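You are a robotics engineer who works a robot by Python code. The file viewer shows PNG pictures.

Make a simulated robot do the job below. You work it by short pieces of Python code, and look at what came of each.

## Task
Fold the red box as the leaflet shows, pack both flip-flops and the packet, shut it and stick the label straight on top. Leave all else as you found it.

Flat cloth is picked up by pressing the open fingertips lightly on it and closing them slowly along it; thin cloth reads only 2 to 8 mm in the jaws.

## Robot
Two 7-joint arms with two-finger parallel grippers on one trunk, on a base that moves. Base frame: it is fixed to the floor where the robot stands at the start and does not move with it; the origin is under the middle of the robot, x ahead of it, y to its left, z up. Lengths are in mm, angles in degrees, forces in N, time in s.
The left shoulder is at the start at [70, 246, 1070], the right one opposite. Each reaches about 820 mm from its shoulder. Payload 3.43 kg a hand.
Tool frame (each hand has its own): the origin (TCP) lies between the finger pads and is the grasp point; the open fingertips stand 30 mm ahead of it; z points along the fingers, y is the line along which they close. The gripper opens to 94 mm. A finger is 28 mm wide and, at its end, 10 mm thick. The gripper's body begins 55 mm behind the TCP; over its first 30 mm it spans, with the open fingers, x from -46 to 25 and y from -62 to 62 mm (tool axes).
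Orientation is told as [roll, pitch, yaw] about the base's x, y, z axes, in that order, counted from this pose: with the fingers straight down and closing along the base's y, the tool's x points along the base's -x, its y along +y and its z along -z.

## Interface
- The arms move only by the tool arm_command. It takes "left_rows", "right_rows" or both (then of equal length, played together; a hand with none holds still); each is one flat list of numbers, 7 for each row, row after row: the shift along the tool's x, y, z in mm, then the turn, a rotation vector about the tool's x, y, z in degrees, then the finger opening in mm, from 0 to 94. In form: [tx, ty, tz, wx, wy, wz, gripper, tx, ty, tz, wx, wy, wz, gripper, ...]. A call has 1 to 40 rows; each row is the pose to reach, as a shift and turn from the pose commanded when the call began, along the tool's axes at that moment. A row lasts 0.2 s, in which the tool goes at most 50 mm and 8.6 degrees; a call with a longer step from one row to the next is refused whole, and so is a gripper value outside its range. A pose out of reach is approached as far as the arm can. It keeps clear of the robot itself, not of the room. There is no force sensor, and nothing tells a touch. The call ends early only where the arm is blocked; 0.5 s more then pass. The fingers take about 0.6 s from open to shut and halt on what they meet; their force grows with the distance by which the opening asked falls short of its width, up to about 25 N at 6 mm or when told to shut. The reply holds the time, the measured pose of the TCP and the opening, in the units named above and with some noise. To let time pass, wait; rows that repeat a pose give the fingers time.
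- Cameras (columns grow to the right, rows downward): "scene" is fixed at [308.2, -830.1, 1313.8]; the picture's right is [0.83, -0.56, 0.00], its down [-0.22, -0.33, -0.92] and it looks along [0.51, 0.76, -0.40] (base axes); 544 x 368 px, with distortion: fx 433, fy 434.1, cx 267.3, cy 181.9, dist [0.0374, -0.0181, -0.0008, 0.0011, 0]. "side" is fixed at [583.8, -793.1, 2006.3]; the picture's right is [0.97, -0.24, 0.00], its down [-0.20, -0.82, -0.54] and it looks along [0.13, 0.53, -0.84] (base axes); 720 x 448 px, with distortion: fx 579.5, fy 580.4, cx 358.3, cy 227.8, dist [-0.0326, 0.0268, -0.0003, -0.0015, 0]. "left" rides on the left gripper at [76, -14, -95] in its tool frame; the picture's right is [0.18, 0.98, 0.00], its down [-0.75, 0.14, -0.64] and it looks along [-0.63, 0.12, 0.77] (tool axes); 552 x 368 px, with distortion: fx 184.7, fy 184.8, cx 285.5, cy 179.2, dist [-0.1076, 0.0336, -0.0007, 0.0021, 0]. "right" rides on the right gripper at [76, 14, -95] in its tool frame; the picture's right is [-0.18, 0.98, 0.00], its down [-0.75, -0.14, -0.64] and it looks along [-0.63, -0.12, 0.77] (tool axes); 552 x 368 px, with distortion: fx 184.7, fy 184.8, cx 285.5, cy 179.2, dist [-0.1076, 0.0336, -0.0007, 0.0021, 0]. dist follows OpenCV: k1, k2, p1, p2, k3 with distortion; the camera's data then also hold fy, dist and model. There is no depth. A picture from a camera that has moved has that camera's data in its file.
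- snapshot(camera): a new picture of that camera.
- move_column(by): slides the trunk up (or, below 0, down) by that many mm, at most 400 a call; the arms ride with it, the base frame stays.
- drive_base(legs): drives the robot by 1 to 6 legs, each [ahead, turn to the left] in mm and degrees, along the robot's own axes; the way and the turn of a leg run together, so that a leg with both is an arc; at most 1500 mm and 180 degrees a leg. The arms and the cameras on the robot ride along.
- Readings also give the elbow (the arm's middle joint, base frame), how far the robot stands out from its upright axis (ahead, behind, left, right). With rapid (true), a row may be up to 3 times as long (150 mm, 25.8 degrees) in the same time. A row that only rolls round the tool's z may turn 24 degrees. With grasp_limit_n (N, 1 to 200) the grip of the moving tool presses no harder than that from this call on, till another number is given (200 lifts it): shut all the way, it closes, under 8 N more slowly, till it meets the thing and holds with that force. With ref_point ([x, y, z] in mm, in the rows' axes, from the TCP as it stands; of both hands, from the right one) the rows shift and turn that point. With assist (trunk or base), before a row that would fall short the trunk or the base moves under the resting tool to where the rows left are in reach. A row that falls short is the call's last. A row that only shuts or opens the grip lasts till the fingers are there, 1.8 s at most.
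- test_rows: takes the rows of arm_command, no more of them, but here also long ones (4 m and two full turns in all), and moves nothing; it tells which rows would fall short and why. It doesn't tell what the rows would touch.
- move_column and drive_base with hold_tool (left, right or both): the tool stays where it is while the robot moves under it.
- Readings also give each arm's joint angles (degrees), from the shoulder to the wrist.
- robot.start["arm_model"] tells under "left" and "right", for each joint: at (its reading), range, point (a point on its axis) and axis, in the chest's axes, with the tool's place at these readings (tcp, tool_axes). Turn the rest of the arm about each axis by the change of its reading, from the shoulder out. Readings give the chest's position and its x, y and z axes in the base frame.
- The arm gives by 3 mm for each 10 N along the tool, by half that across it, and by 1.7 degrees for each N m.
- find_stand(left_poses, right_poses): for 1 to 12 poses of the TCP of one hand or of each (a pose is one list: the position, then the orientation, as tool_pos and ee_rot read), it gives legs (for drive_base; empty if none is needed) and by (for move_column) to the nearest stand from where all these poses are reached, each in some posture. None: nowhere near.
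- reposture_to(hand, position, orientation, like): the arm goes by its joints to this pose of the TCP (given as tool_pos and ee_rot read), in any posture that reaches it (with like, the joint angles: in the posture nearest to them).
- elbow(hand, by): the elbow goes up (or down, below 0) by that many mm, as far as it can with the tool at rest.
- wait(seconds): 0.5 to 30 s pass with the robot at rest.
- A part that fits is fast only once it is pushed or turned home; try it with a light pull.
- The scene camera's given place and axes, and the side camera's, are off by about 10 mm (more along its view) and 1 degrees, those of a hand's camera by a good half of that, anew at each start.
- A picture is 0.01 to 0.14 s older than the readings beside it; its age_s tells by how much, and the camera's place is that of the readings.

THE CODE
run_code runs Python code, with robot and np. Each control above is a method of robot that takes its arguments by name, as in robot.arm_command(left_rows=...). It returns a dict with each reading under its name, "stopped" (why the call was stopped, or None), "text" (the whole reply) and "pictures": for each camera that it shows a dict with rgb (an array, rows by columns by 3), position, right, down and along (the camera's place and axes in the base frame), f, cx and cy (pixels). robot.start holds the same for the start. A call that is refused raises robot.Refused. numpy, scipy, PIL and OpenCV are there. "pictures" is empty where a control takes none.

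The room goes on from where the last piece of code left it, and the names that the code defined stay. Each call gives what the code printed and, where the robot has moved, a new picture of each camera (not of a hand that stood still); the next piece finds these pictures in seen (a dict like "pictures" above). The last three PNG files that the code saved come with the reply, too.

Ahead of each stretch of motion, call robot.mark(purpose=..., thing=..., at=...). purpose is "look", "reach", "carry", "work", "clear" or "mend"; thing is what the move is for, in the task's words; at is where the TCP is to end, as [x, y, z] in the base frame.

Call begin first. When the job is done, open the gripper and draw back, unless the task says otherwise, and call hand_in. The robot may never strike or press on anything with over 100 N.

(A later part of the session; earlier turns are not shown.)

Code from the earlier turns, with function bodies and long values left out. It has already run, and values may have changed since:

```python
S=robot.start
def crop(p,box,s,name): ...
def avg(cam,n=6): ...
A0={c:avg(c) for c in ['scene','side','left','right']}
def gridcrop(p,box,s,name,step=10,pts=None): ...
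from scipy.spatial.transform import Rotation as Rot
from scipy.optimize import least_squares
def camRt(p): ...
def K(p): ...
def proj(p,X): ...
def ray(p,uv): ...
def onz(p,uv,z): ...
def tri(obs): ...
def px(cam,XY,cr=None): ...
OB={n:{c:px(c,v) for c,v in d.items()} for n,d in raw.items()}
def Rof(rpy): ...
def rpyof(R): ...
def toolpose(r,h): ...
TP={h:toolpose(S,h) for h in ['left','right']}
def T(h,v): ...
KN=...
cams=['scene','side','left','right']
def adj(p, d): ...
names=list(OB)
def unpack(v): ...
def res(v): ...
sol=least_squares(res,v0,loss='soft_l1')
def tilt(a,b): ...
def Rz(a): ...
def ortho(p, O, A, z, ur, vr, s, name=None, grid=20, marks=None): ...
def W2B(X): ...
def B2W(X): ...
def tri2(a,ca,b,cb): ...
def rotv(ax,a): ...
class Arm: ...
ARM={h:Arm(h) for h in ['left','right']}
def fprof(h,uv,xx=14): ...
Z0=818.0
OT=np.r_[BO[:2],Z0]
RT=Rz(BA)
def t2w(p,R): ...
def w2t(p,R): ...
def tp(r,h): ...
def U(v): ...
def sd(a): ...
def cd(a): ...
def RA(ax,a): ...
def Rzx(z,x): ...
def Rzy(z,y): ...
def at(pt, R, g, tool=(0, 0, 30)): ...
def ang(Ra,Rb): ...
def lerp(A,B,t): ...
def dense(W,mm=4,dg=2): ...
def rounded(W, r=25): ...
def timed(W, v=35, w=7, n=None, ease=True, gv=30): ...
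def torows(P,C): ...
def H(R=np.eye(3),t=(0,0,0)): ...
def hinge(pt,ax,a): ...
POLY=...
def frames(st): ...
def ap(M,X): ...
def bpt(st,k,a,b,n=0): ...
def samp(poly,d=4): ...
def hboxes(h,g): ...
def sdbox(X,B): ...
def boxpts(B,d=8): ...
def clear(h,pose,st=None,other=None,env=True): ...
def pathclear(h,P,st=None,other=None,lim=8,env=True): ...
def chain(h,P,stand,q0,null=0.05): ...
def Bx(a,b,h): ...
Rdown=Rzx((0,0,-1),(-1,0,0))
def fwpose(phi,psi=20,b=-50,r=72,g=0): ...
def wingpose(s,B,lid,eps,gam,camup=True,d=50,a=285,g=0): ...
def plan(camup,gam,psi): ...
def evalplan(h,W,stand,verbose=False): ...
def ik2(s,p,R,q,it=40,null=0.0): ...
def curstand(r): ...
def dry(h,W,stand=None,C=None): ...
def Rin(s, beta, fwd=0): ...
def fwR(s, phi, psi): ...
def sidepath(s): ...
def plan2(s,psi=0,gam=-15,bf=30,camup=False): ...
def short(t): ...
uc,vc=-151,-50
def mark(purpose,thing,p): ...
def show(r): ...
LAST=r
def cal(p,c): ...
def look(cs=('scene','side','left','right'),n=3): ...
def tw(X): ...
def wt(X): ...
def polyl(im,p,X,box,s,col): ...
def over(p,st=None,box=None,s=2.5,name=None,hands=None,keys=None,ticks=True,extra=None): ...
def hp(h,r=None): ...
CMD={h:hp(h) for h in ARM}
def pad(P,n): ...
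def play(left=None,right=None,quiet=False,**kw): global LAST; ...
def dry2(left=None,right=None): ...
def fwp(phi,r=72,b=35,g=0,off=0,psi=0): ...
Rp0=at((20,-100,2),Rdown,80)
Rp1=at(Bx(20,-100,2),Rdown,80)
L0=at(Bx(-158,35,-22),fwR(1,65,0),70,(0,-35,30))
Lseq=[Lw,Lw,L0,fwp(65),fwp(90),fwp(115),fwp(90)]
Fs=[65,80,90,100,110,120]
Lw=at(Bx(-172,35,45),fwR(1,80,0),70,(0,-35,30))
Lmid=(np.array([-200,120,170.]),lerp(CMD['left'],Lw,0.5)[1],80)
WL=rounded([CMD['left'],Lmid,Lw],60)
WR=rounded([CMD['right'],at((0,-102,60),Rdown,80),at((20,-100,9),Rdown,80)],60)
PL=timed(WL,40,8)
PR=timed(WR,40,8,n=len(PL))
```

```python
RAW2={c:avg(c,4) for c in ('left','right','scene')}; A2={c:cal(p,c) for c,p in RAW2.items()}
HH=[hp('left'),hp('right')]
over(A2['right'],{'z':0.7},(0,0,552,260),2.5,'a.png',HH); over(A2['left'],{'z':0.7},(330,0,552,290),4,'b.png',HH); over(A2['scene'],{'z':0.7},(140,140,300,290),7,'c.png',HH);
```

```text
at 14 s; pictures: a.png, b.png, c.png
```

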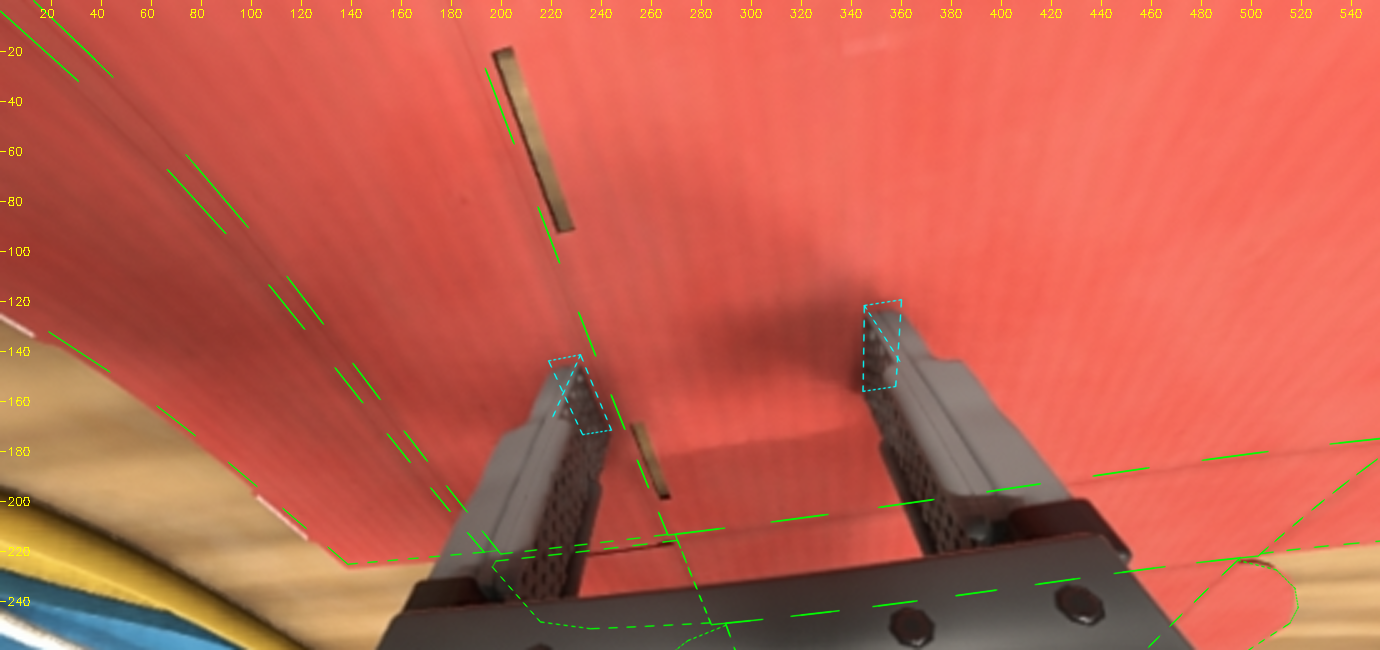

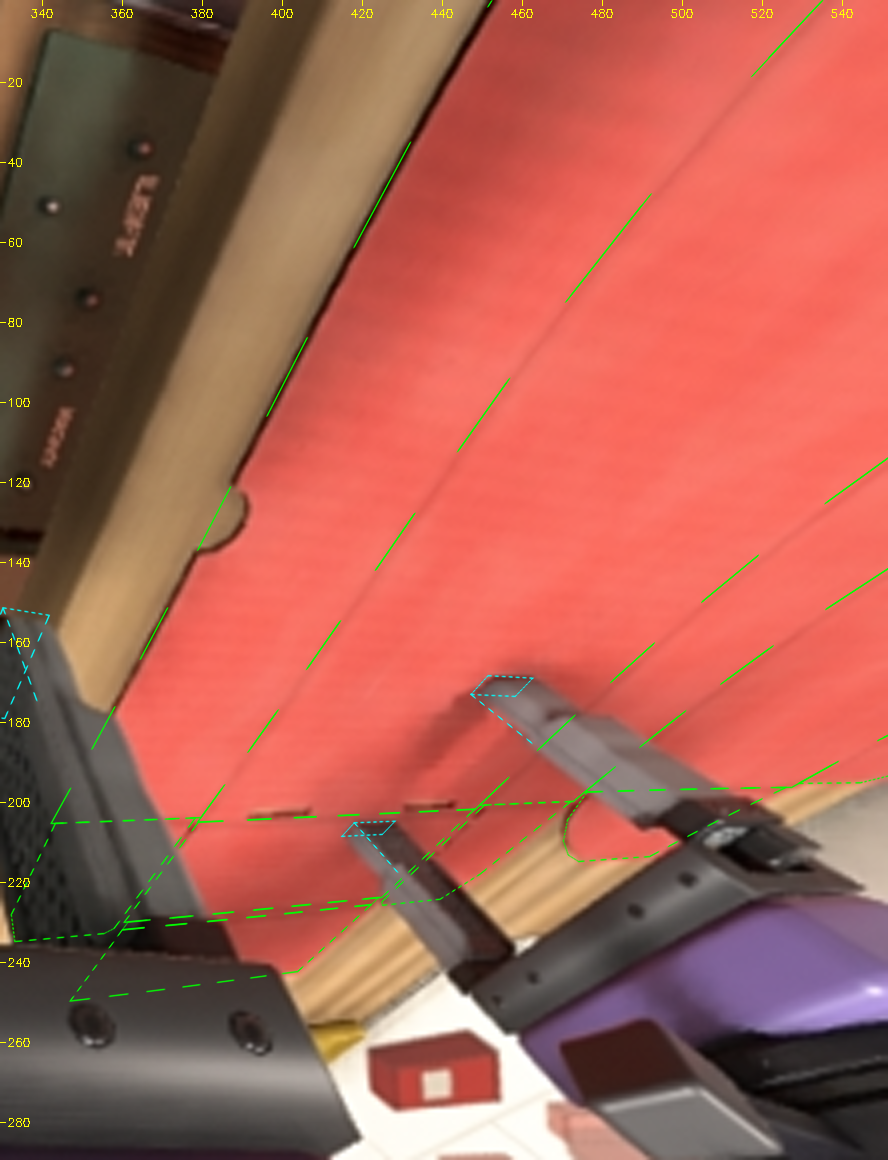

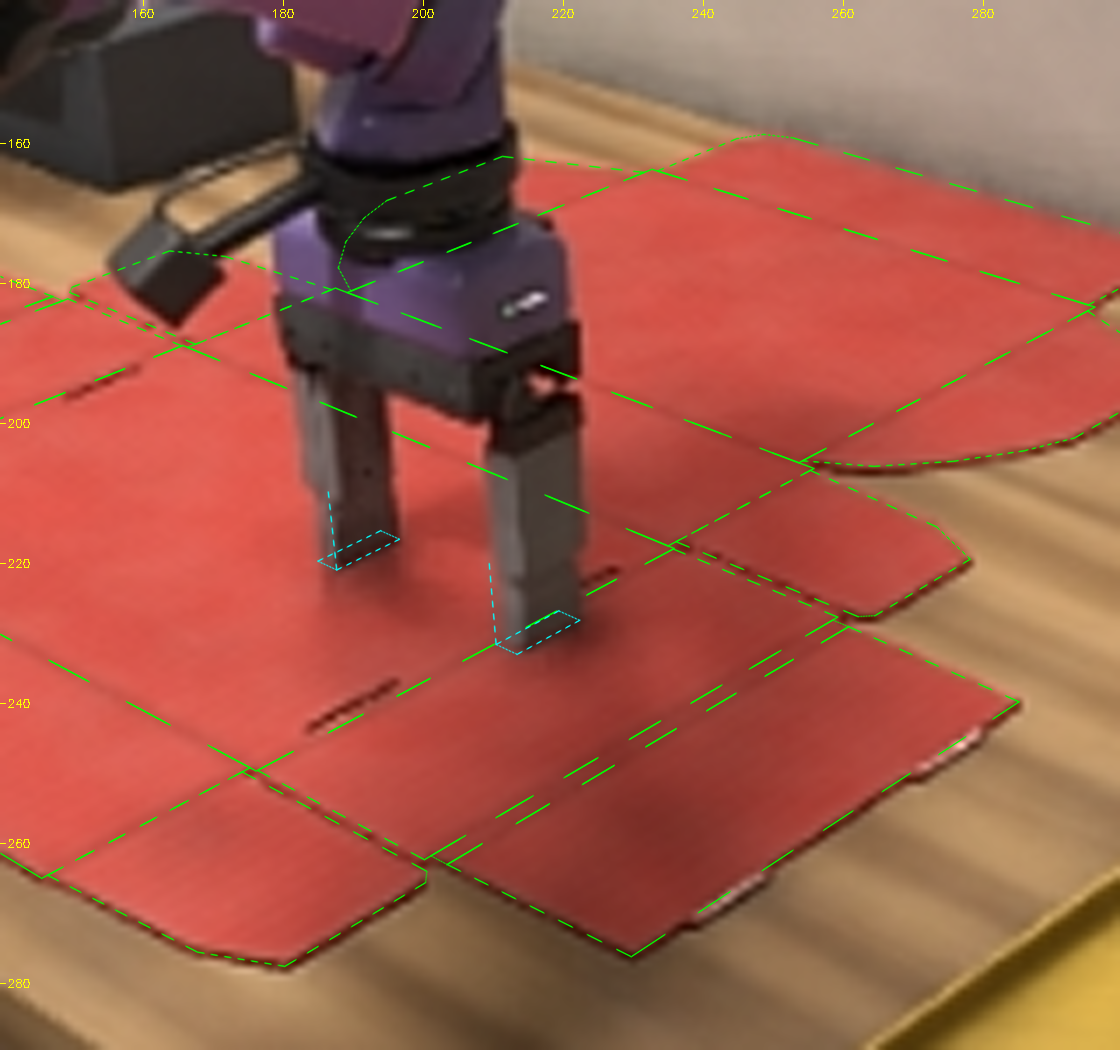

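```python
r=robot.snapshot(camera='right'); print(r['text']); 
for i in range(4):
    r=robot.snapshot(camera='left'); p=r['pictures']['left']
    print(np.round(wt(p['position']),1), [np.round(tp(r,h)[0],1) for h in ARM] if 'left_tool_pos' in r else None)
```

```text
taken
[-326.7   59.5  171. ] None
[-326.7   59.5  171. ] None
[-326.7   59.5  171. ] None
[-326.7   59.5  171. ] None
at 14 s; pictures: none, as the robot has not moved
```

```python
CT={}
for h in ARM:
    R,c=camRt(A0[h]); p,Rt=TP[h]; CT[h]=(Rt.T@(c-p),Rt.T@R.T); print(h,np.round(CT[h][0],2),np.round(CT[h][1].T,3).tolist())
    R,c=camRt(RAW2[h]); Rt=R.T@CT[h][1].T; p=c-Rt@CT[h][0]; print(np.round(w2t(p,Rt)[0],1),np.round(rpyof(w2t(p,Rt)[1]),2),np.round(hp(h)[0],1),np.round(rpyof(hp(h)[1]),2))
print(A0['left']['position'],S['pictures']['left']['position'],A0['right']['position'],S['pictures']['right']['position'])
```

```text
left [ 75.74 -14.66 -93.21] [[0.184, 0.983, -0.002], [-0.755, 0.14, -0.641], [-0.63, 0.119, 0.768]]
[-296.2  -16.4   81.9] [ 1.004e+01 -7.000e-02 -9.013e+01] [-296.8  -15.2   80.4] [ 10.1   0.1 -90.2]
right [ 76.6   14.44 -94.33] [[-0.183, 0.983, -0.002], [-0.754, -0.141, -0.642], [-0.631, -0.116, 0.767]]
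[  20.4 -101.    34.8] [-0.13 -0.33 -0.26] [  18.7 -100.4   33.9] [ 0.  -0.4 -0.3]
[ 424.3  289.5 1143.1] [ 424.3  289.5 1143.1] [ 266.8  -89.8 1057.5] [ 266.8  -89.8 1057.5]
at 14 s; pictures: none, as the robot has not moved
```

```python
NOM={}
for h,sg in (('left',-1),('right',1)):
    Rn=np.array([[-sg*0.1835,0.983,0],[-0.754,-sg*0.1408,-0.6415],[-0.6306,-sg*0.1176,0.767]]); u_,_,vt=np.linalg.svd(Rn); NOM[h]=(np.array([76,sg*14,-95.]),(u_@vt).T)
def toolfromcam(p,h):
    R,c=camRt(p); Rt=R.T@NOM[h][1].T; return c-Rt@NOM[h][0],Rt
def fuse(p,h,r):
    a=toolfromcam(p,h); b=toolpose(r,h)
    if np.linalg.norm(a[0]-b[0])>5: return a
    m=lerp(a+(0,),b+(0,),0.5); return m[0],m[1]
def camfromtool(p,h,T_,d):
    q=dict(p); q['position']=T_[0]+T_[1]@NOM[h][0]; q['right'],q['down'],q['along']=(T_[1]@NOM[h][1]).T
    return adj(q,d)
views={'L0':('left',A0['left'],fuse(A0['left'],'left',S)),'R0':('right',A0['right'],fuse(A0['right'],'right',S)),
       'L2':('left',RAW2['left'],fuse(RAW2['left'],'left',LAST)),'R2':('right',RAW2['right'],fuse(RAW2['right'],'right',LAST))}
vn=list(views)
FT={'left':[(uv,TP['left'][1].T@(X-TP['left'][0])) for c,uv,X in KN if c=='left'],'right':[(uv,TP['right'][1].T@(X-TP['right'][0])) for c,uv,X in KN if c=='right']}
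KF=[(c,uv,'L0' if i%4<2 else 'R0',np.array((14 if i%2==0 else -14,-57,30.))) for i,(c,uv,X) in enumerate(KN[:8])]
KF+=[('scene',px(0,(517,654),(140,140,7)),'R2',np.array((14,-50,30.))),('scene',px(0,(580,622),(140,140,7)),'R2',np.array((-14,-50,30.)))]
cr=(0,0,2.5); cl=(330,0,4); eu=RT[:,0]
EX=[('R2','sRF',-1,px(0,(502,50),cr)),('R2','sRF',1,px(0,(565,231),cr)),('R2','sRB',-1,px(0,(637,423),cr)),('R2','sRB',1,px(0,(664,497),cr)),('R2','RIb',0,px(0,(346,568),cr)),
    ('L2','sRF',0,px(0,(279,813),cl)),('L2','sRB',0,px(0,(429,806),cl)),('L2','FR',0,px(0,(197,820),cl))]
nv=len(sol.x)
def build(v):
    Dn,z,Pq=unpack(v); Tv={k:(views[k][2][0]+v[nv+6*i:nv+6*i+3],Rot.from_rotvec(np.radians(v[nv+6*i+3:nv+6*i+6])).as_matrix()@views[k][2][1]) for i,k in enumerate(vn)}
    C={c:adj(A0[c],Dn[c]) for c in ('scene','side')}
    for k in vn: C[k]=camfromtool(views[k][1],views[k][0],Tv[k],Dn[views[k][0]])
    C['left']=C['L0']; C['right']=C['R0']; return Dn,z,Pq,Tv,C
def res2(v):
    Dn,z,Pq,Tv,C=build(v); r=[]
    for n in names:
        for c,uv in OB[n].items(): r+=list((proj(C[c],Pq[n])[0]-uv)/0.4)
    for k,n,s_,uv in EX: r+=list((proj(C[k],Pq[n]+s_*v[-1]*eu)[0]-uv)/0.6)
    for c,uv,k,X in KF: r+=list((proj(C[c],Tv[k][0]+Tv[k][1]@X)[0]-uv)/0.7)
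    for h,k in (('left','L0'),('right','R0')):
        for uv,X in FT[h]: r+=list((proj(C[k],Tv[k][0]+Tv[k][1]@X)[0]-uv)/1.2)
    for c in cams:
        s=1 if c in('scene','side') else 0.55
        r+=list(Dn[c][:3]/(np.array([7,7,14])*s))+list(Dn[c][3:]/(0.8*s))
    for i in range(4): r+=list(v[nv+6*i:nv+6*i+3]/0.5)+list(v[nv+6*i+3:nv+6*i+6]/0.08)
    r.append((z-(Tv['R2'][0][2]-30+0.2))/0.8)
    return np.array(r)
s2=least_squares(res2,np.r_[sol.x,np.zeros(24),18],loss='soft_l1')
Dn,z,Pq,Tv,Cn=build(s2.x); print(z,s2.cost,s2.x[-1],res2(s2.x)[-1]); print(np.round(s2.x[nv:-1].reshape(4,6),2))
for c in cams: print(c,np.round(Dn[c],2))
for n in names: print(n,np.round(wt(Pq[n]),1))
```

```text
819.6107770851729 34.16680885345611 18.070929957488485 -2.8237952438645664
[[-0.03  0.07  0.1   0.    0.   -0.01]
 [ 0.27  0.03  0.05  0.01 -0.02 -0.02]
 [ 0.08 -0.05  0.13 -0.01 -0.01 -0.01]
 [-0.35 -0.07 -0.38  0.    0.01  0.03]]
scene [-2.41 -2.49 -0.24  0.08  1.6  -0.38]
side [ 0.39 -6.22 -1.99 -0.25  0.45 -0.33]
left [ 0.06 -6.85 -7.94  0.23  0.08 -0.75]
right [-3.7  -1.77  9.3   0.51 -0.32 -0.28]
LIf [-84.9 293.    1.6]
LIb [ 86.1 293.8   1.6]
RIf [ -84.9 -293.     1.6]
RIb [  85.8 -293.3    1.6]
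sLF [-48.7 132.1   1.6]
sLB [ 49.  132.    1.6]
sRF [ -48.4 -131.4    1.6]
sRB [  48.7 -131.5    1.6]
FL [-92.2 137.1   1.6]
FR [ -92.1 -136.1    1.6]
BL [ 94.1 135.9   1.6]
BR [  94.2 -136.3    1.6]
wL [315.5 192.9   1.6]
wR [ 315.3 -194.5    1.6]
ftL [-165.1  135.2    1.6]
ftR [-164.8 -134.2    1.6]
eFR [-148.  -221.7    1.6]
hL [167.9 131.4   1.6]
hR [ 169.7 -130.5    1.6]
at 14 s; pictures: none, as the robot has not moved
```

```python
FT={h:[(uv,X*np.array([1,1,27.8/30])) for uv,X in L] for h,L in FT.items()}
KF=[(c,uv,k,X*np.array([1,1,27.8/30])) for c,uv,k,X in KF]
s2=least_squares(res2,s2.x,loss='soft_l1'); D,z,Pq,Tv,Cn=build(s2.x); print(z,s2.cost)
print({n:np.round(wt(Pq[n]),1).tolist() for n in ('sLF','sRB','LIf','RIb')})
dz=820-Z0; Z0=820.; OT[2]=Z0
for h in ARM: CMD[h]=(CMD[h][0]-[0,0,dz],)+CMD[h][1:]
def cal(p,c):
    if c in ('left','right'): return camfromtool(p,c,fuse(p,c,LAST),D[c])
    return adj(p,D[c])
print(CMD['right'][0])
a=at((20,-100,-2),Rdown,80); b=at(Bx(20,-100,-1.7),Rdown,80)
P=timed([a,b],20); print(len(P))
mark('carry','red box',b[0])
r=play(right=[a]+P)
A=look(); st={'u':uc,'v':vc,'z':0.7}
over(A['left'],st,(200,0,552,290),3.5,'a.png'); over(A['side'],st,(140,100,420,340),4,'b.png');
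```

```text
821.5288471444428 31.940718826365533
{'sLF': [-48.7, 132.2, 3.5], 'sRB': [48.8, -131.5, 3.5], 'LIf': [-84.9, 293.2, 3.5], 'RIb': [86.0, -293.3, 3.5]}
[  20. -100.   26.]
10
left [-294.4  -15.9   80. ] err [-0.7 -0.9  1.4] [ 0.1 -0.  -0.2] g 69.9 q [124, 26, 70, 137, -58, -81, 40]
right [-130.  -149.8   33.7] err [1.  0.2 5.4] [-0.1 -0.6 -0.3] g 79.9 q [137, 7, 31, 106, -25, -52, 61]
t 16.3 chest z 1070.1
at 16 s; pictures: scene, right, side, a.png, b.png
```

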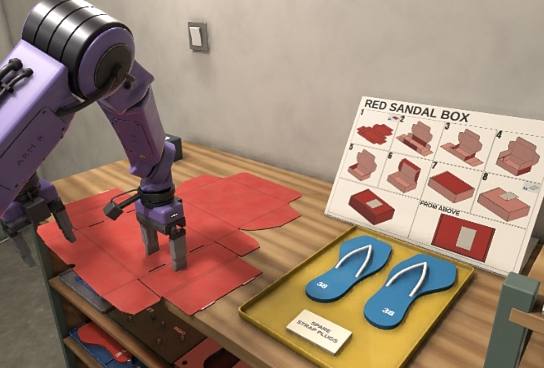

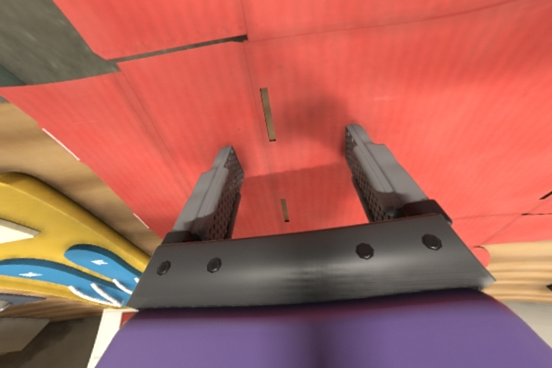

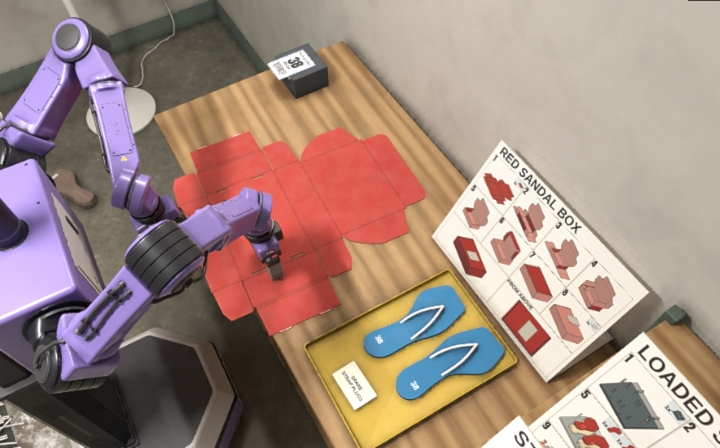

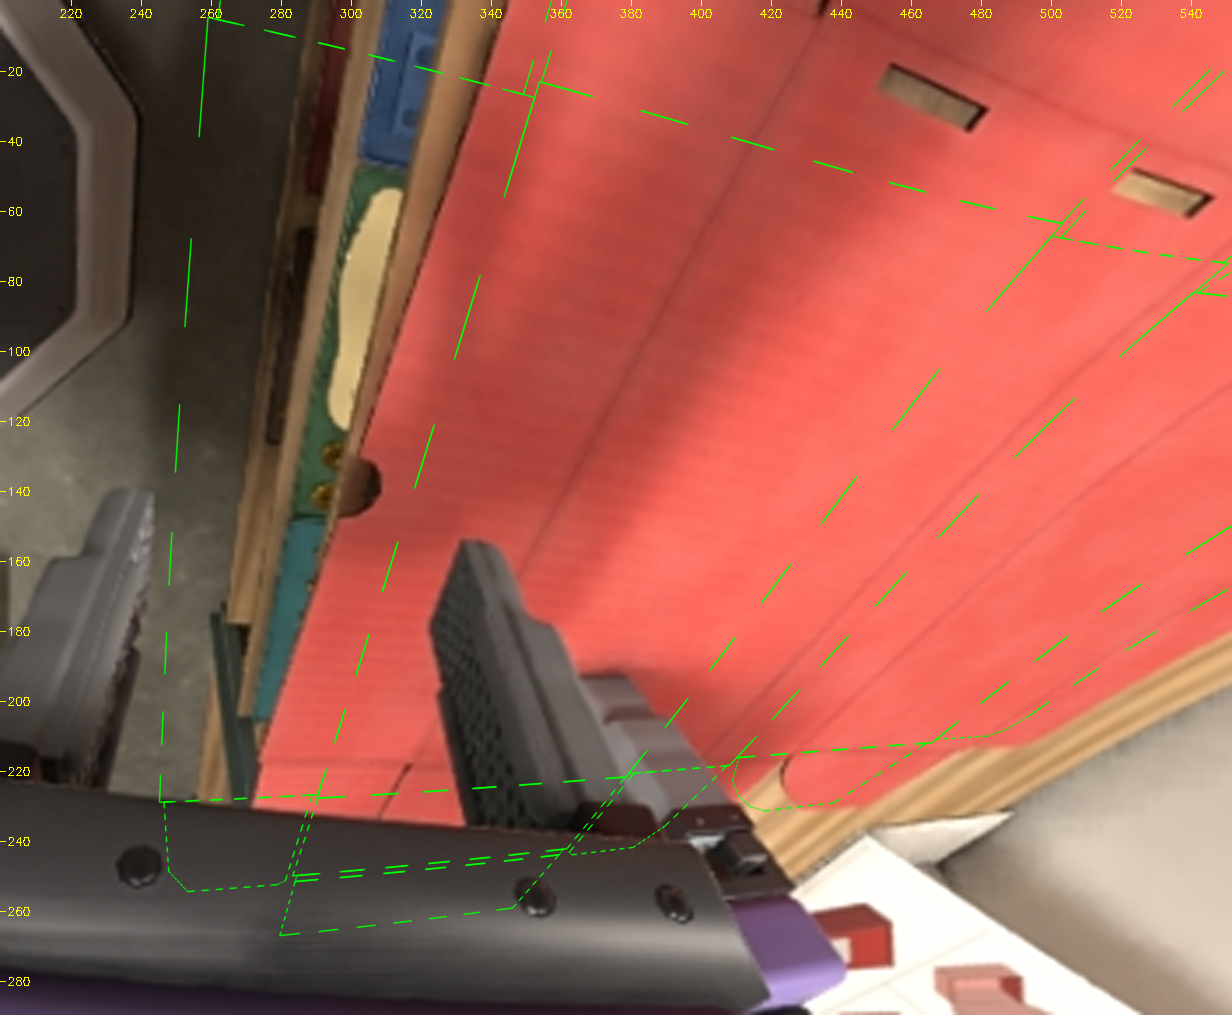

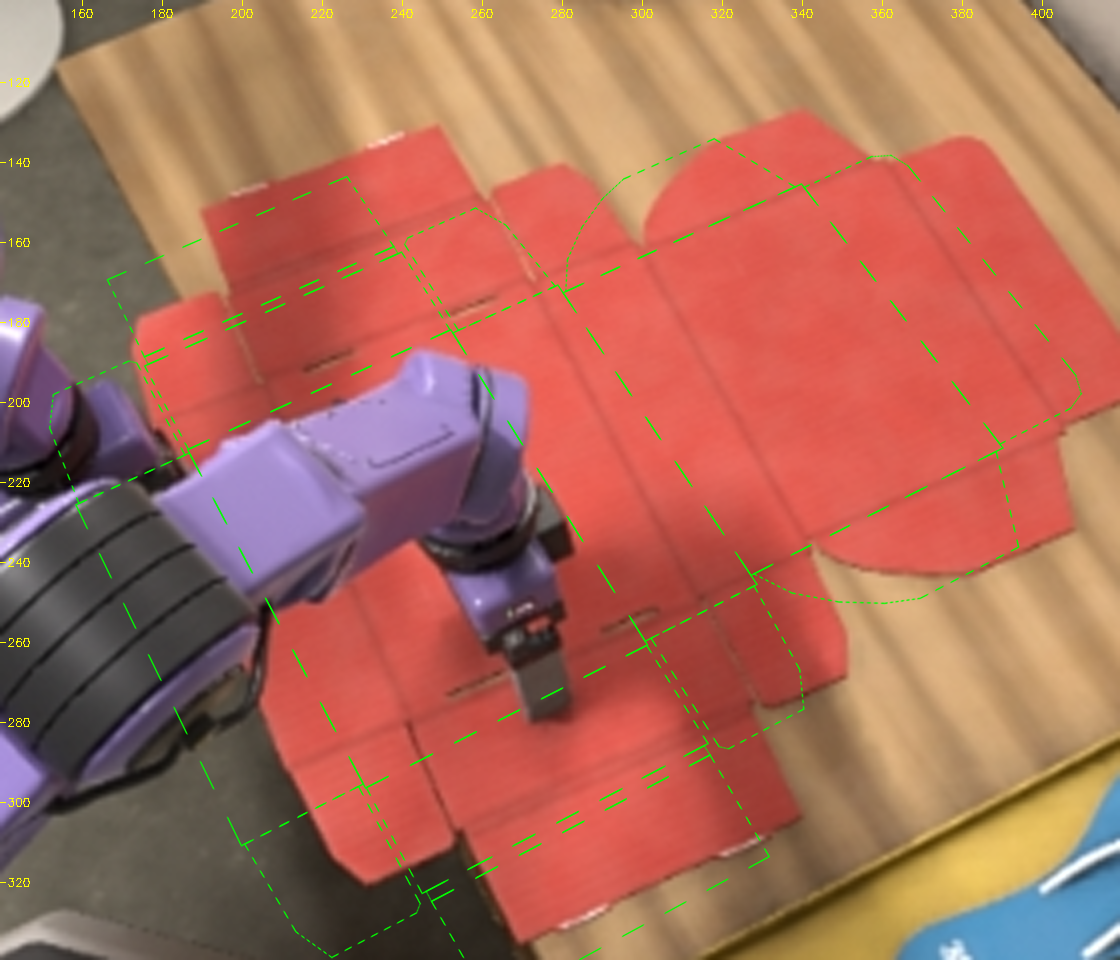

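```python
def fitpts(st,keys,obs,prior=None):
    def mk(v): s=dict(st); s.update({k:float(x) for k,x in zip(keys,v)}); return s
    v0=np.array([st.get(k,0.) for k in keys],float)
    def f(v):
        M=frames(mk(v)); return np.concatenate([proj(p,tw(ap(M[k],(ab[0],ab[1],0.5))))[0]-uv for p,k,ab,uv in obs]+[(v-v0)*0.005])
    so=least_squares(f,v0); print('fit',{k:round(float(x),1) for k,x in zip(keys,so.x)},'rms',round(float(np.sqrt(np.mean(so.fun[:-len(keys)]**2))),2)); return mk(so.x)
from scipy.ndimage import map_coordinates, gaussian_filter
def redness(p):
    f=p['rgb'].astype(float); f=np.stack([gaussian_filter(f[...,i],0.5) for i in range(3)],-1)
    return (f[...,0]-2*f[...,1]+f[...,2]*0.9)/(f.sum(2)+30)
FREE={'F':[2],'T':[0,1,2,3,4,5,6]}
for n_ in 'LR': FREE.update({'EF'+n_:[0,1,2,3,4],'EB'+n_:[0,1,2,3,4],'W'+n_:[0,1,2,3,4,5],'S'+n_:[1,3],'I'+n_:[1,2,3]})
def hidden(p,X,hands):
    c=wt(p['position']); m=np.zeros(len(X),bool)
    for h,(pp,R,g) in hands.items():
        o=(c-pp)@R; d=(X-c)@R; d[np.abs(d)<1e-9]=1e-9
        for n,B in hboxes(h,g).items():
            if np.linalg.norm(o)<160 and n in('cam','brk'): continue
            t1=(B[:,0]-2-o)/d; t2=(B[:,1]+2-o)/d; a=np.minimum(t1,t2).max(1); b=np.maximum(t1,t2).min(1); m|=(a<b)&(b>0)&(a<1)
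    return m
def fitedge(st,keys,A,panels=None,rad=(5,3,2),verbose=True):
    st=dict(st); E=[]
    for k in panels or FREE:
        Q=np.array(POLY[k],float); cen=Q.mean(0)
        for i in FREE[k]:
            a,b=Q[i],Q[(i+1)%len(Q)]; L=np.linalg.norm(b-a); n=np.array([b[1]-a[1],a[0]-b[0]])/L
            if n@((a+b)/2-cen)<0: n=-n
            for t in np.arange(3,L-2,5): x=a+(b-a)*t/L; E.append((k,np.r_[x,0],np.r_[(b-a)/L,0],np.r_[n,0]))
    ks=np.array([e[0] for e in E]); X0=np.array([e[1] for e in E]); T0=np.array([e[2] for e in E]); N0=np.array([e[3] for e in E])
    def P3(s,X):
        M=frames(s); out=np.zeros_like(X)
        for k in set(ks): out[ks==k]=ap(M[k],X[ks==k])
        return out
    red={c:redness(p) for c,p in A.items()}; hands={h:hp(h) for h in ARM}
    def mk(v): s=dict(st); s.update({k:float(x) for k,x in zip(keys,v)}); return s
    v=np.array([st.get(k,0.) for k in keys],float); vp=v.copy()
    for R_ in rad:
        s=mk(v); X=P3(s,X0); Xt=P3(s,X0+T0); Xn=P3(s,X0+N0); Mt=[]
        for c,p in A.items():
            Rr,cc=camRt(p); Y=(tw(X)-cc)@Rr.T; ok=(Y[:,2]>20)&(Y[:,0]**2+Y[:,1]**2<(2*Y[:,2])**2)&~hidden(p,X,hands)
            uv=proj(p,tw(X)); t=proj(p,tw(Xt))-uv; n=np.c_[t[:,1],-t[:,0]]; n/=np.linalg.norm(n,axis=1,keepdims=True)+1e-9
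            n*=np.sign(np.sum(n*(proj(p,tw(Xn))-uv),1))[:,None]; h_,w_=red[c].shape
            ok&=(uv[:,0]>8)&(uv[:,0]<w_-8)&(uv[:,1]>8)&(uv[:,1]<h_-8)
            ds=np.arange(-R_-2,R_+2.01,0.25); G=uv[:,None]+ds[None,:,None]*n[:,None]
            val=map_coordinates(red[c],[G[...,1],G[...,0]],order=1,mode='nearest'); gr=val[:,:-8]-val[:,8:]; j=gr.argmax(1); ii=np.arange(len(j))
            ok&=(gr.max(1)>0.10)&(j>0)&(j<gr.shape[1]-1)&(val[ii,j]>0.14)&(val[ii,j+8]<0.15)
            Mt.append((p,ok,n,uv+n*ds[j+4][:,None]))
        def f(v):
            X=tw(P3(mk(v),X0)); return np.concatenate([np.sum((proj(p,X[ok])-q[ok])*n[ok],1) for p,ok,n,q in Mt if ok.any()]+[(v-vp)*0.05])
        so=least_squares(f,v,loss='cauchy',f_scale=0.6); v=so.x
    sg=np.sqrt(np.diag(np.linalg.pinv(so.jac.T@so.jac)))*0.8
    if verbose: print('edge',{k:(round(float(x),1),round(float(e),1)) for k,x,e in zip(keys,v,sg)},'n',[int(m[1].sum()) for m in Mt],'med',round(float(np.median(np.abs(so.fun))),2))
    return mk(v)
cs=(140,100,4)
st=fitpts({'u':-110,'v':-30},['u','v','yaw'],[(A['side'],'IL',(-86,293),px(0,(201,208),cs)),(A['side'],'IL',(86,293),px(0,(438,124),cs)),(A['side'],'IR',(-86,-293),px(0,(520,943),cs)),(A['side'],'IR',(86,-293),px(0,(803,820),cs)),(A['side'],'WR',(316,-193),px(0,(1075,526),cs))])
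st=fitedge(st,['u','v','yaw','z','F','EFR'],A)
over(A['left'],st,(200,0,552,290),3.5,'a.png'); over(A['right'],st,(0,0,552,260),2.5,'b.png',[hp('right')]); over(A['scene'],st,(20,150,320,340),4.5,'c.png',[hp('right'),hp('left')]);
print(w2t(*toolfromcam(avg('right',1),'right'))[0],w2t(*toolfromcam(avg('left',1),'left'))[0])
```

```text
fit {'u': -99.0, 'v': -32.0, 'yaw': -4.5} rms 0.51
edge {'u': (-100.4, 0.1), 'v': (-33.6, 0.2), 'yaw': (-4.5, 0.0), 'z': (1.3, 0.1), 'F': (0.8, 0.5), 'EFR': (-2.5, 0.5)} n [331, 385, 100, 54] med 0.49
[-130.41828279 -150.06007842   32.16559275] [-294.3621364   -15.21552882   79.44162532]
at 16 s; pictures: a.png, b.png, c.png
```

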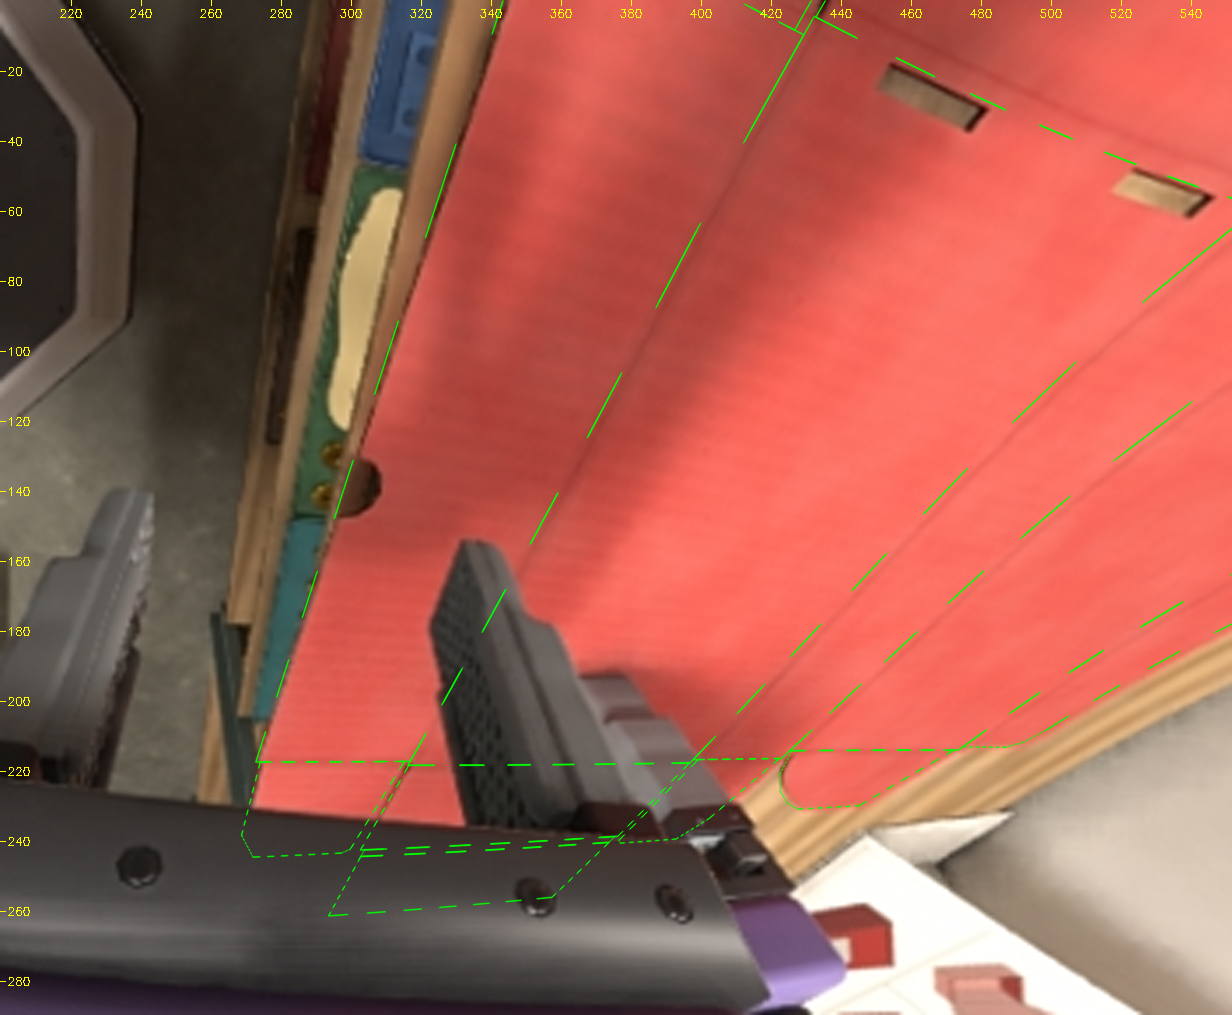

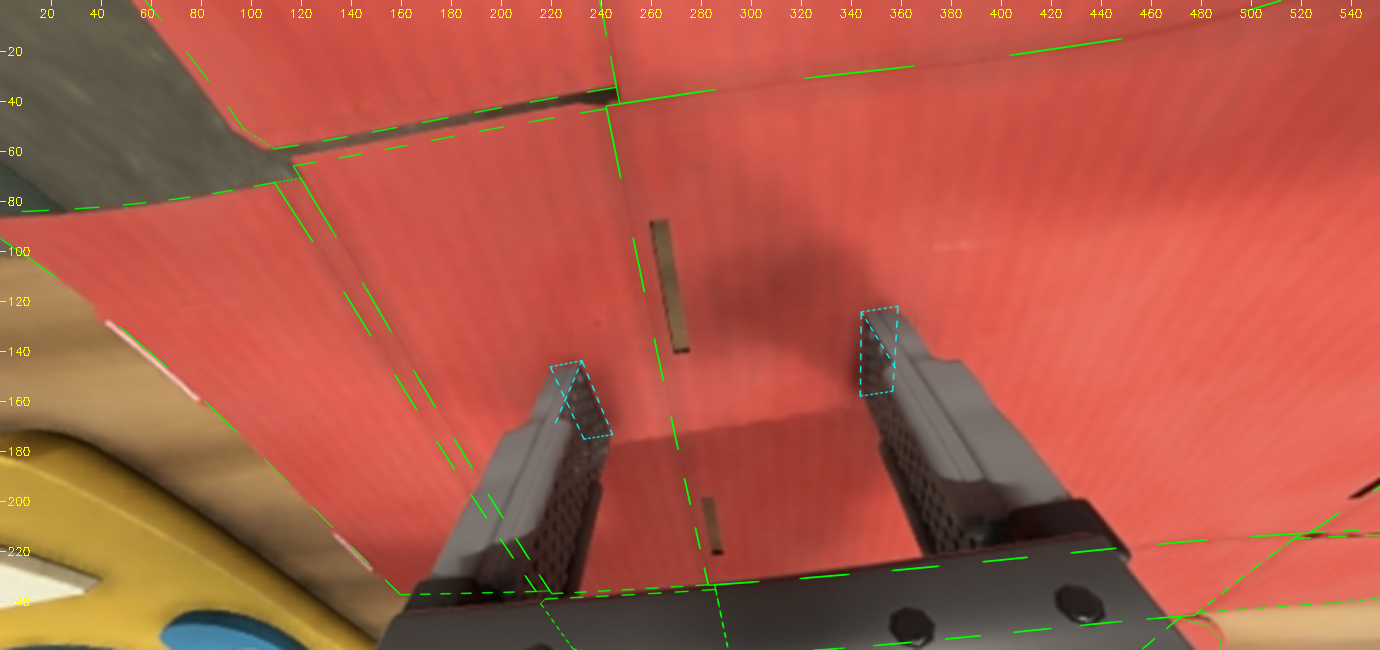

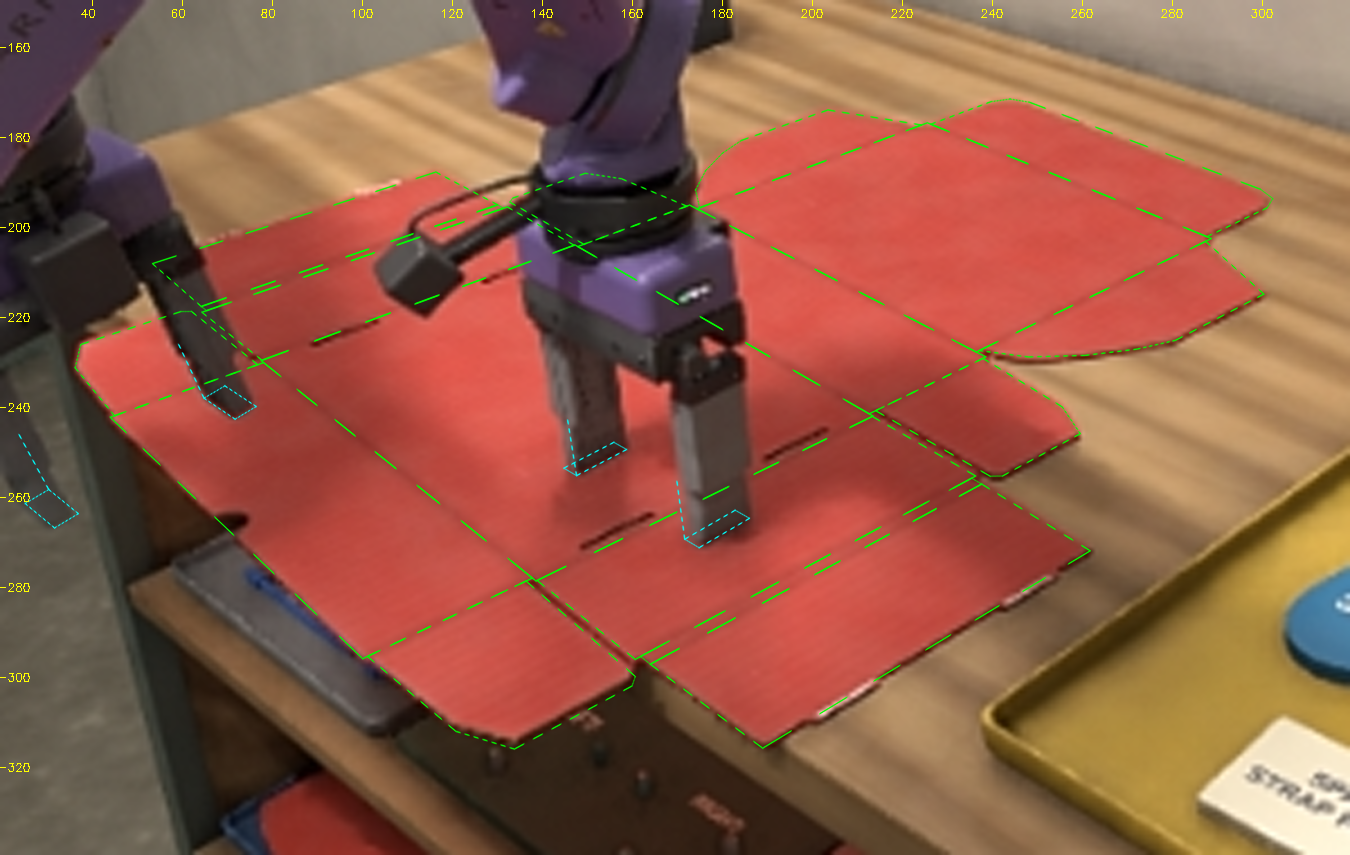

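```python
st={'u':-99.7,'v':-32.0,'yaw':-4.5}
def BP(pose,s=None):
    s=s or st; Rb=Rz(s.get('yaw',0)); return (Rb@pose[0]+np.array([s['u'],s['v'],0]),Rb@pose[1],pose[2])
def bat(pt,R,g,tool=(0,0,30),s=None): return BP(at(pt,R,g,tool),s)
bF=40
def fwc(phi,tphi,g,r=76,zc=3):   # near pad's point zc on the wall's outer edge
    e=np.array([-cd(phi),0,sd(phi)]); n=np.array([sd(phi),0,cd(phi)])
    return bat(np.array([-91,bF,1])+r*e-n*1,fwR(1,tphi,0),g,(0,-g/2,zc))
pre=fwc(0,65,82); pre=(pre[0]+Rz(-4.5)@np.array([-12,0,-1]),pre[1],82)
W1=rounded([CMD['left'],(pre[0]+[-4,0,25],pre[1],82),pre,fwc(0,65,82)],12)
P1=timed(W1,22,6)
arc=[fwc(f,max(65,f),float(np.interp(f,[0,40,90],[82,70,46]))) for f in np.arange(0,110.1,2.5)]
P2=timed(arc,9,7)
P3=timed([fwc(f,f,46) for f in np.arange(110,77,-2)],9,7)
print(len(P1),len(P2),len(P3)); print(dry2(P1+P2+P3))
pathclear('left',P1,st,hp('right'),lim=12)
pathclear('left',arc[::4],[dict(st,F=f) for f in np.arange(0,110.1,10)],hp('right'),lim=15)
pathclear('right',[hp('right')]*3,[dict(st,F=f) for f in (90,110,120)],lim=25,env=False)
```

```text
7 17 7
every row is in reach
left 7 clear: fin-/F 0.3@6, tip-/F 0.4@6, tip+/base 7.8@5, tip+/F 8.3@5, tip+/table 9.7@5
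left 12 clear: tip-/F -0.0@11, fin-/F 0.3@0, tip+/base 8.3@0, tip+/table 10.2@0, tip+/F 12.4@0
right 3 clear: tip+/base 1.5@0, tip-/SR 1.6@0, fin+/F 13.1@2, tip-/base 20.9@0, body/F 21.1@1, fin-/EFR 22.0@2, body/EFR 24.8@2
at 16 s; pictures: scene, side
```

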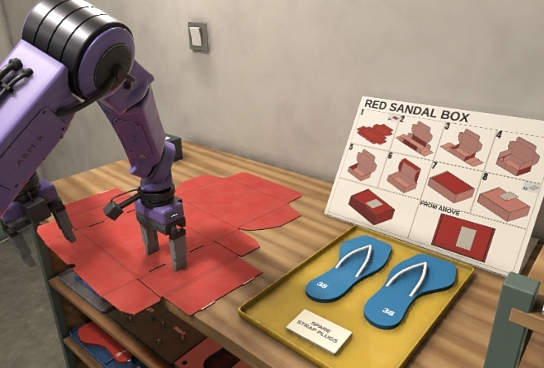

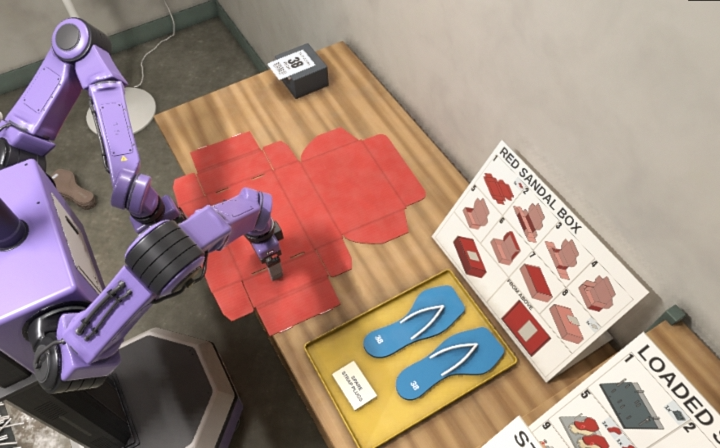

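```python
mark('reach','front wall of the red box',P1[-1][0]); play(left=P1,quiet=True)
P2a=timed(arc[:27],9,7); mark('work','front wall of the red box',P2a[-1][0]); r=play(left=P2a)
A=look(); s1=dict(st,F=65)
over(A['left'],s1,(150,0,552,290),3,'a.png'); over(A['scene'],s1,(20,150,320,340),4,'b.png');
```

```text
left [-197.5   14.3   82.8] err [-2.2 -1.4 -1.6] [0.2 0.3 0. ] g 59.3 q [124, 34, 62, 134, -78, -80, 30]
right [-130.1 -151.2   33.3] err [ 0.9 -1.2  5. ] [-0.  -0.5 -0.6] g 80.1 q [137, 7, 31, 105, -25, -52, 62]
t 21.0 chest z 1069.0
at 21 s; pictures: scene, left, side, a.png, b.png
```

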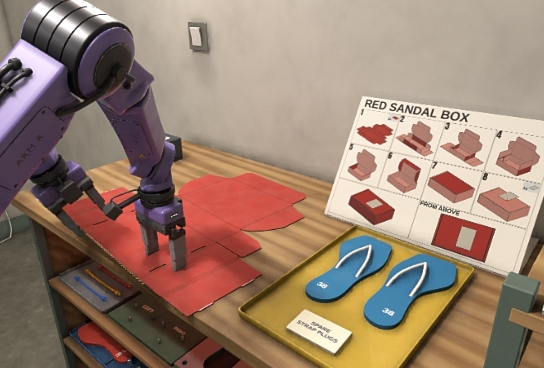

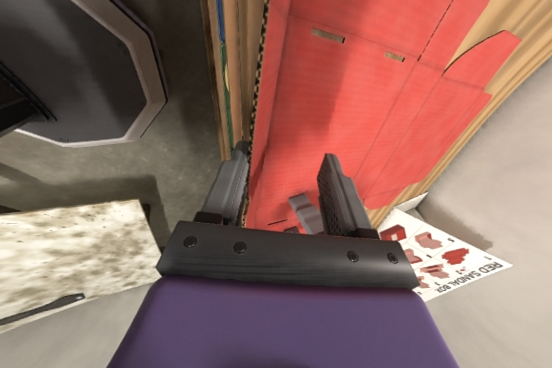

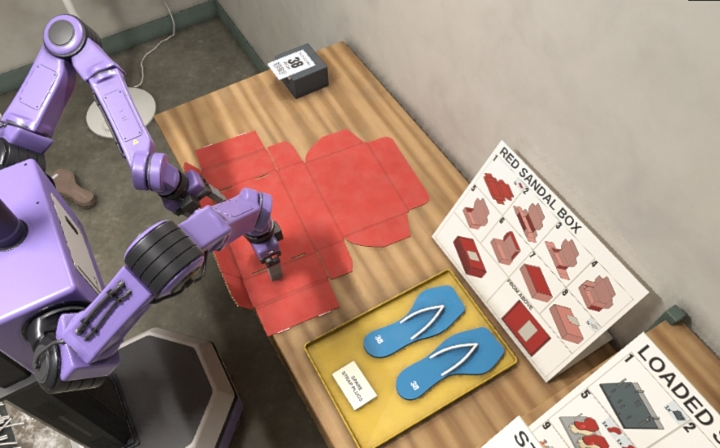

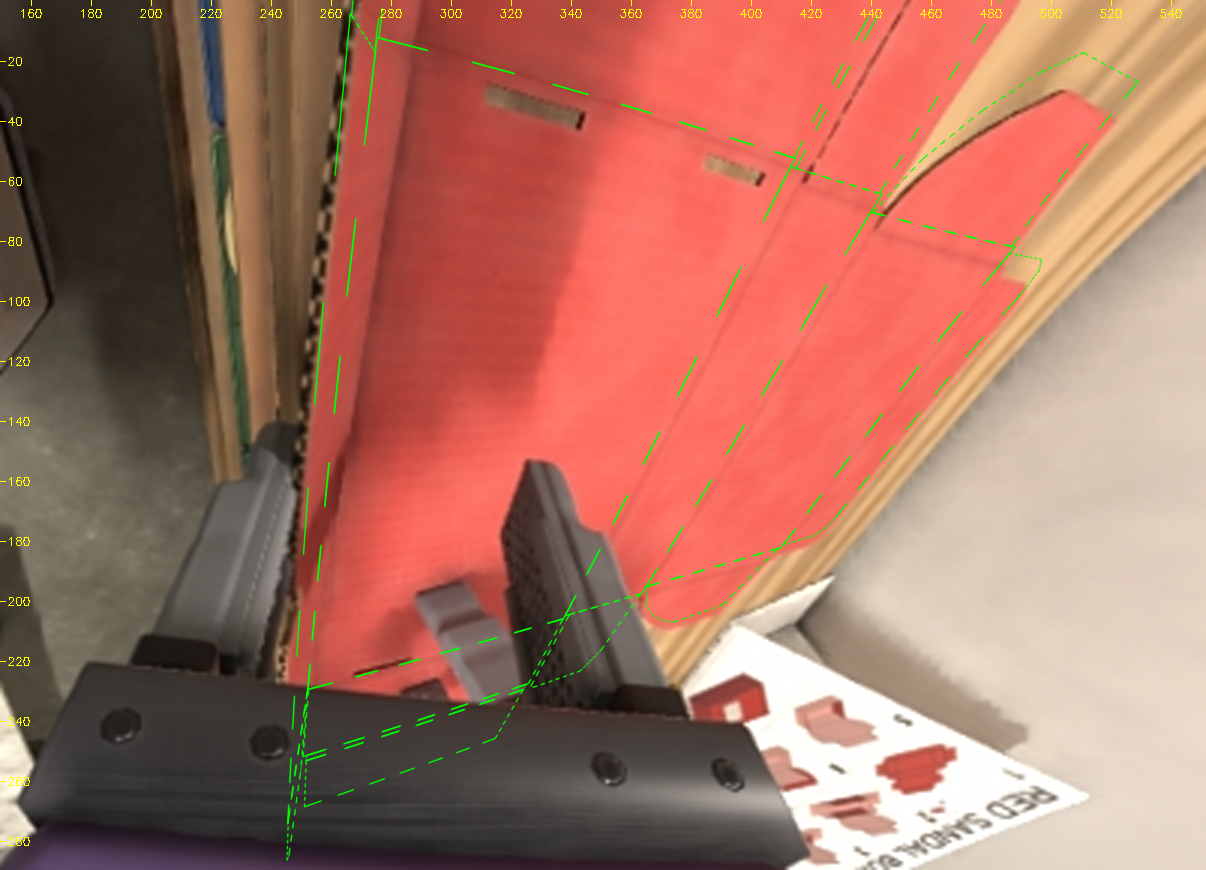

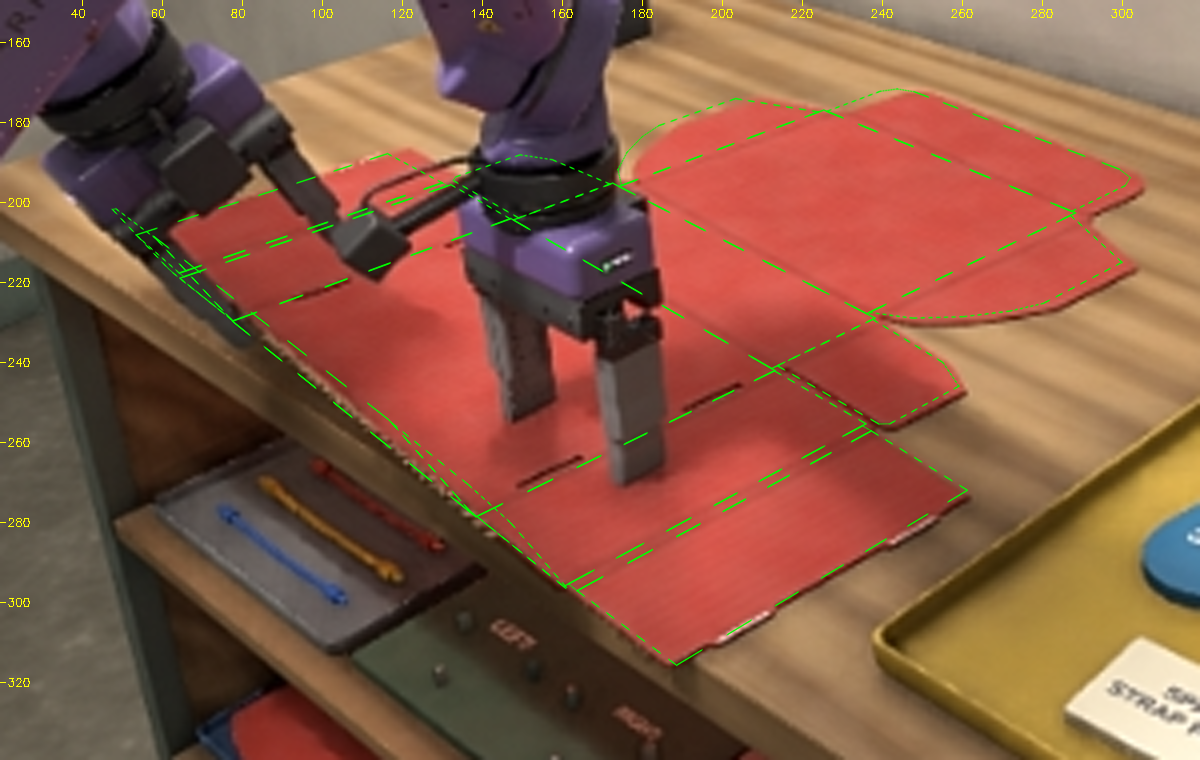

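```python
FLAT=[k for k in FREE if k not in('F','EFL','EFR')]
s1=fitedge(dict(st,u=-96,v=-34,yaw=-6,z=0.8),['u','v','yaw'],A,FLAT)
s1=fitedge(dict(s1,F=60),['F'],A,['F','EFL','EFR'])
over(A['left'],s1,(150,0,552,290),3,'a.png'); over(A['right'],s1,(0,0,552,260),2.5,'b.png');over(A['side'],s1,(160,110,440,340),4,'c.png');
```

```text
edge {'u': (-95.7, 0.2), 'v': (-35.6, 0.2), 'yaw': (-6.3, 0.0)} n [257, 328, 147, 31] med 0.26
edge {'F': (60.0, 0.1)} n [19, 39, 25, 4] med 0.5
at 21 s; pictures: a.png, b.png, c.png
```

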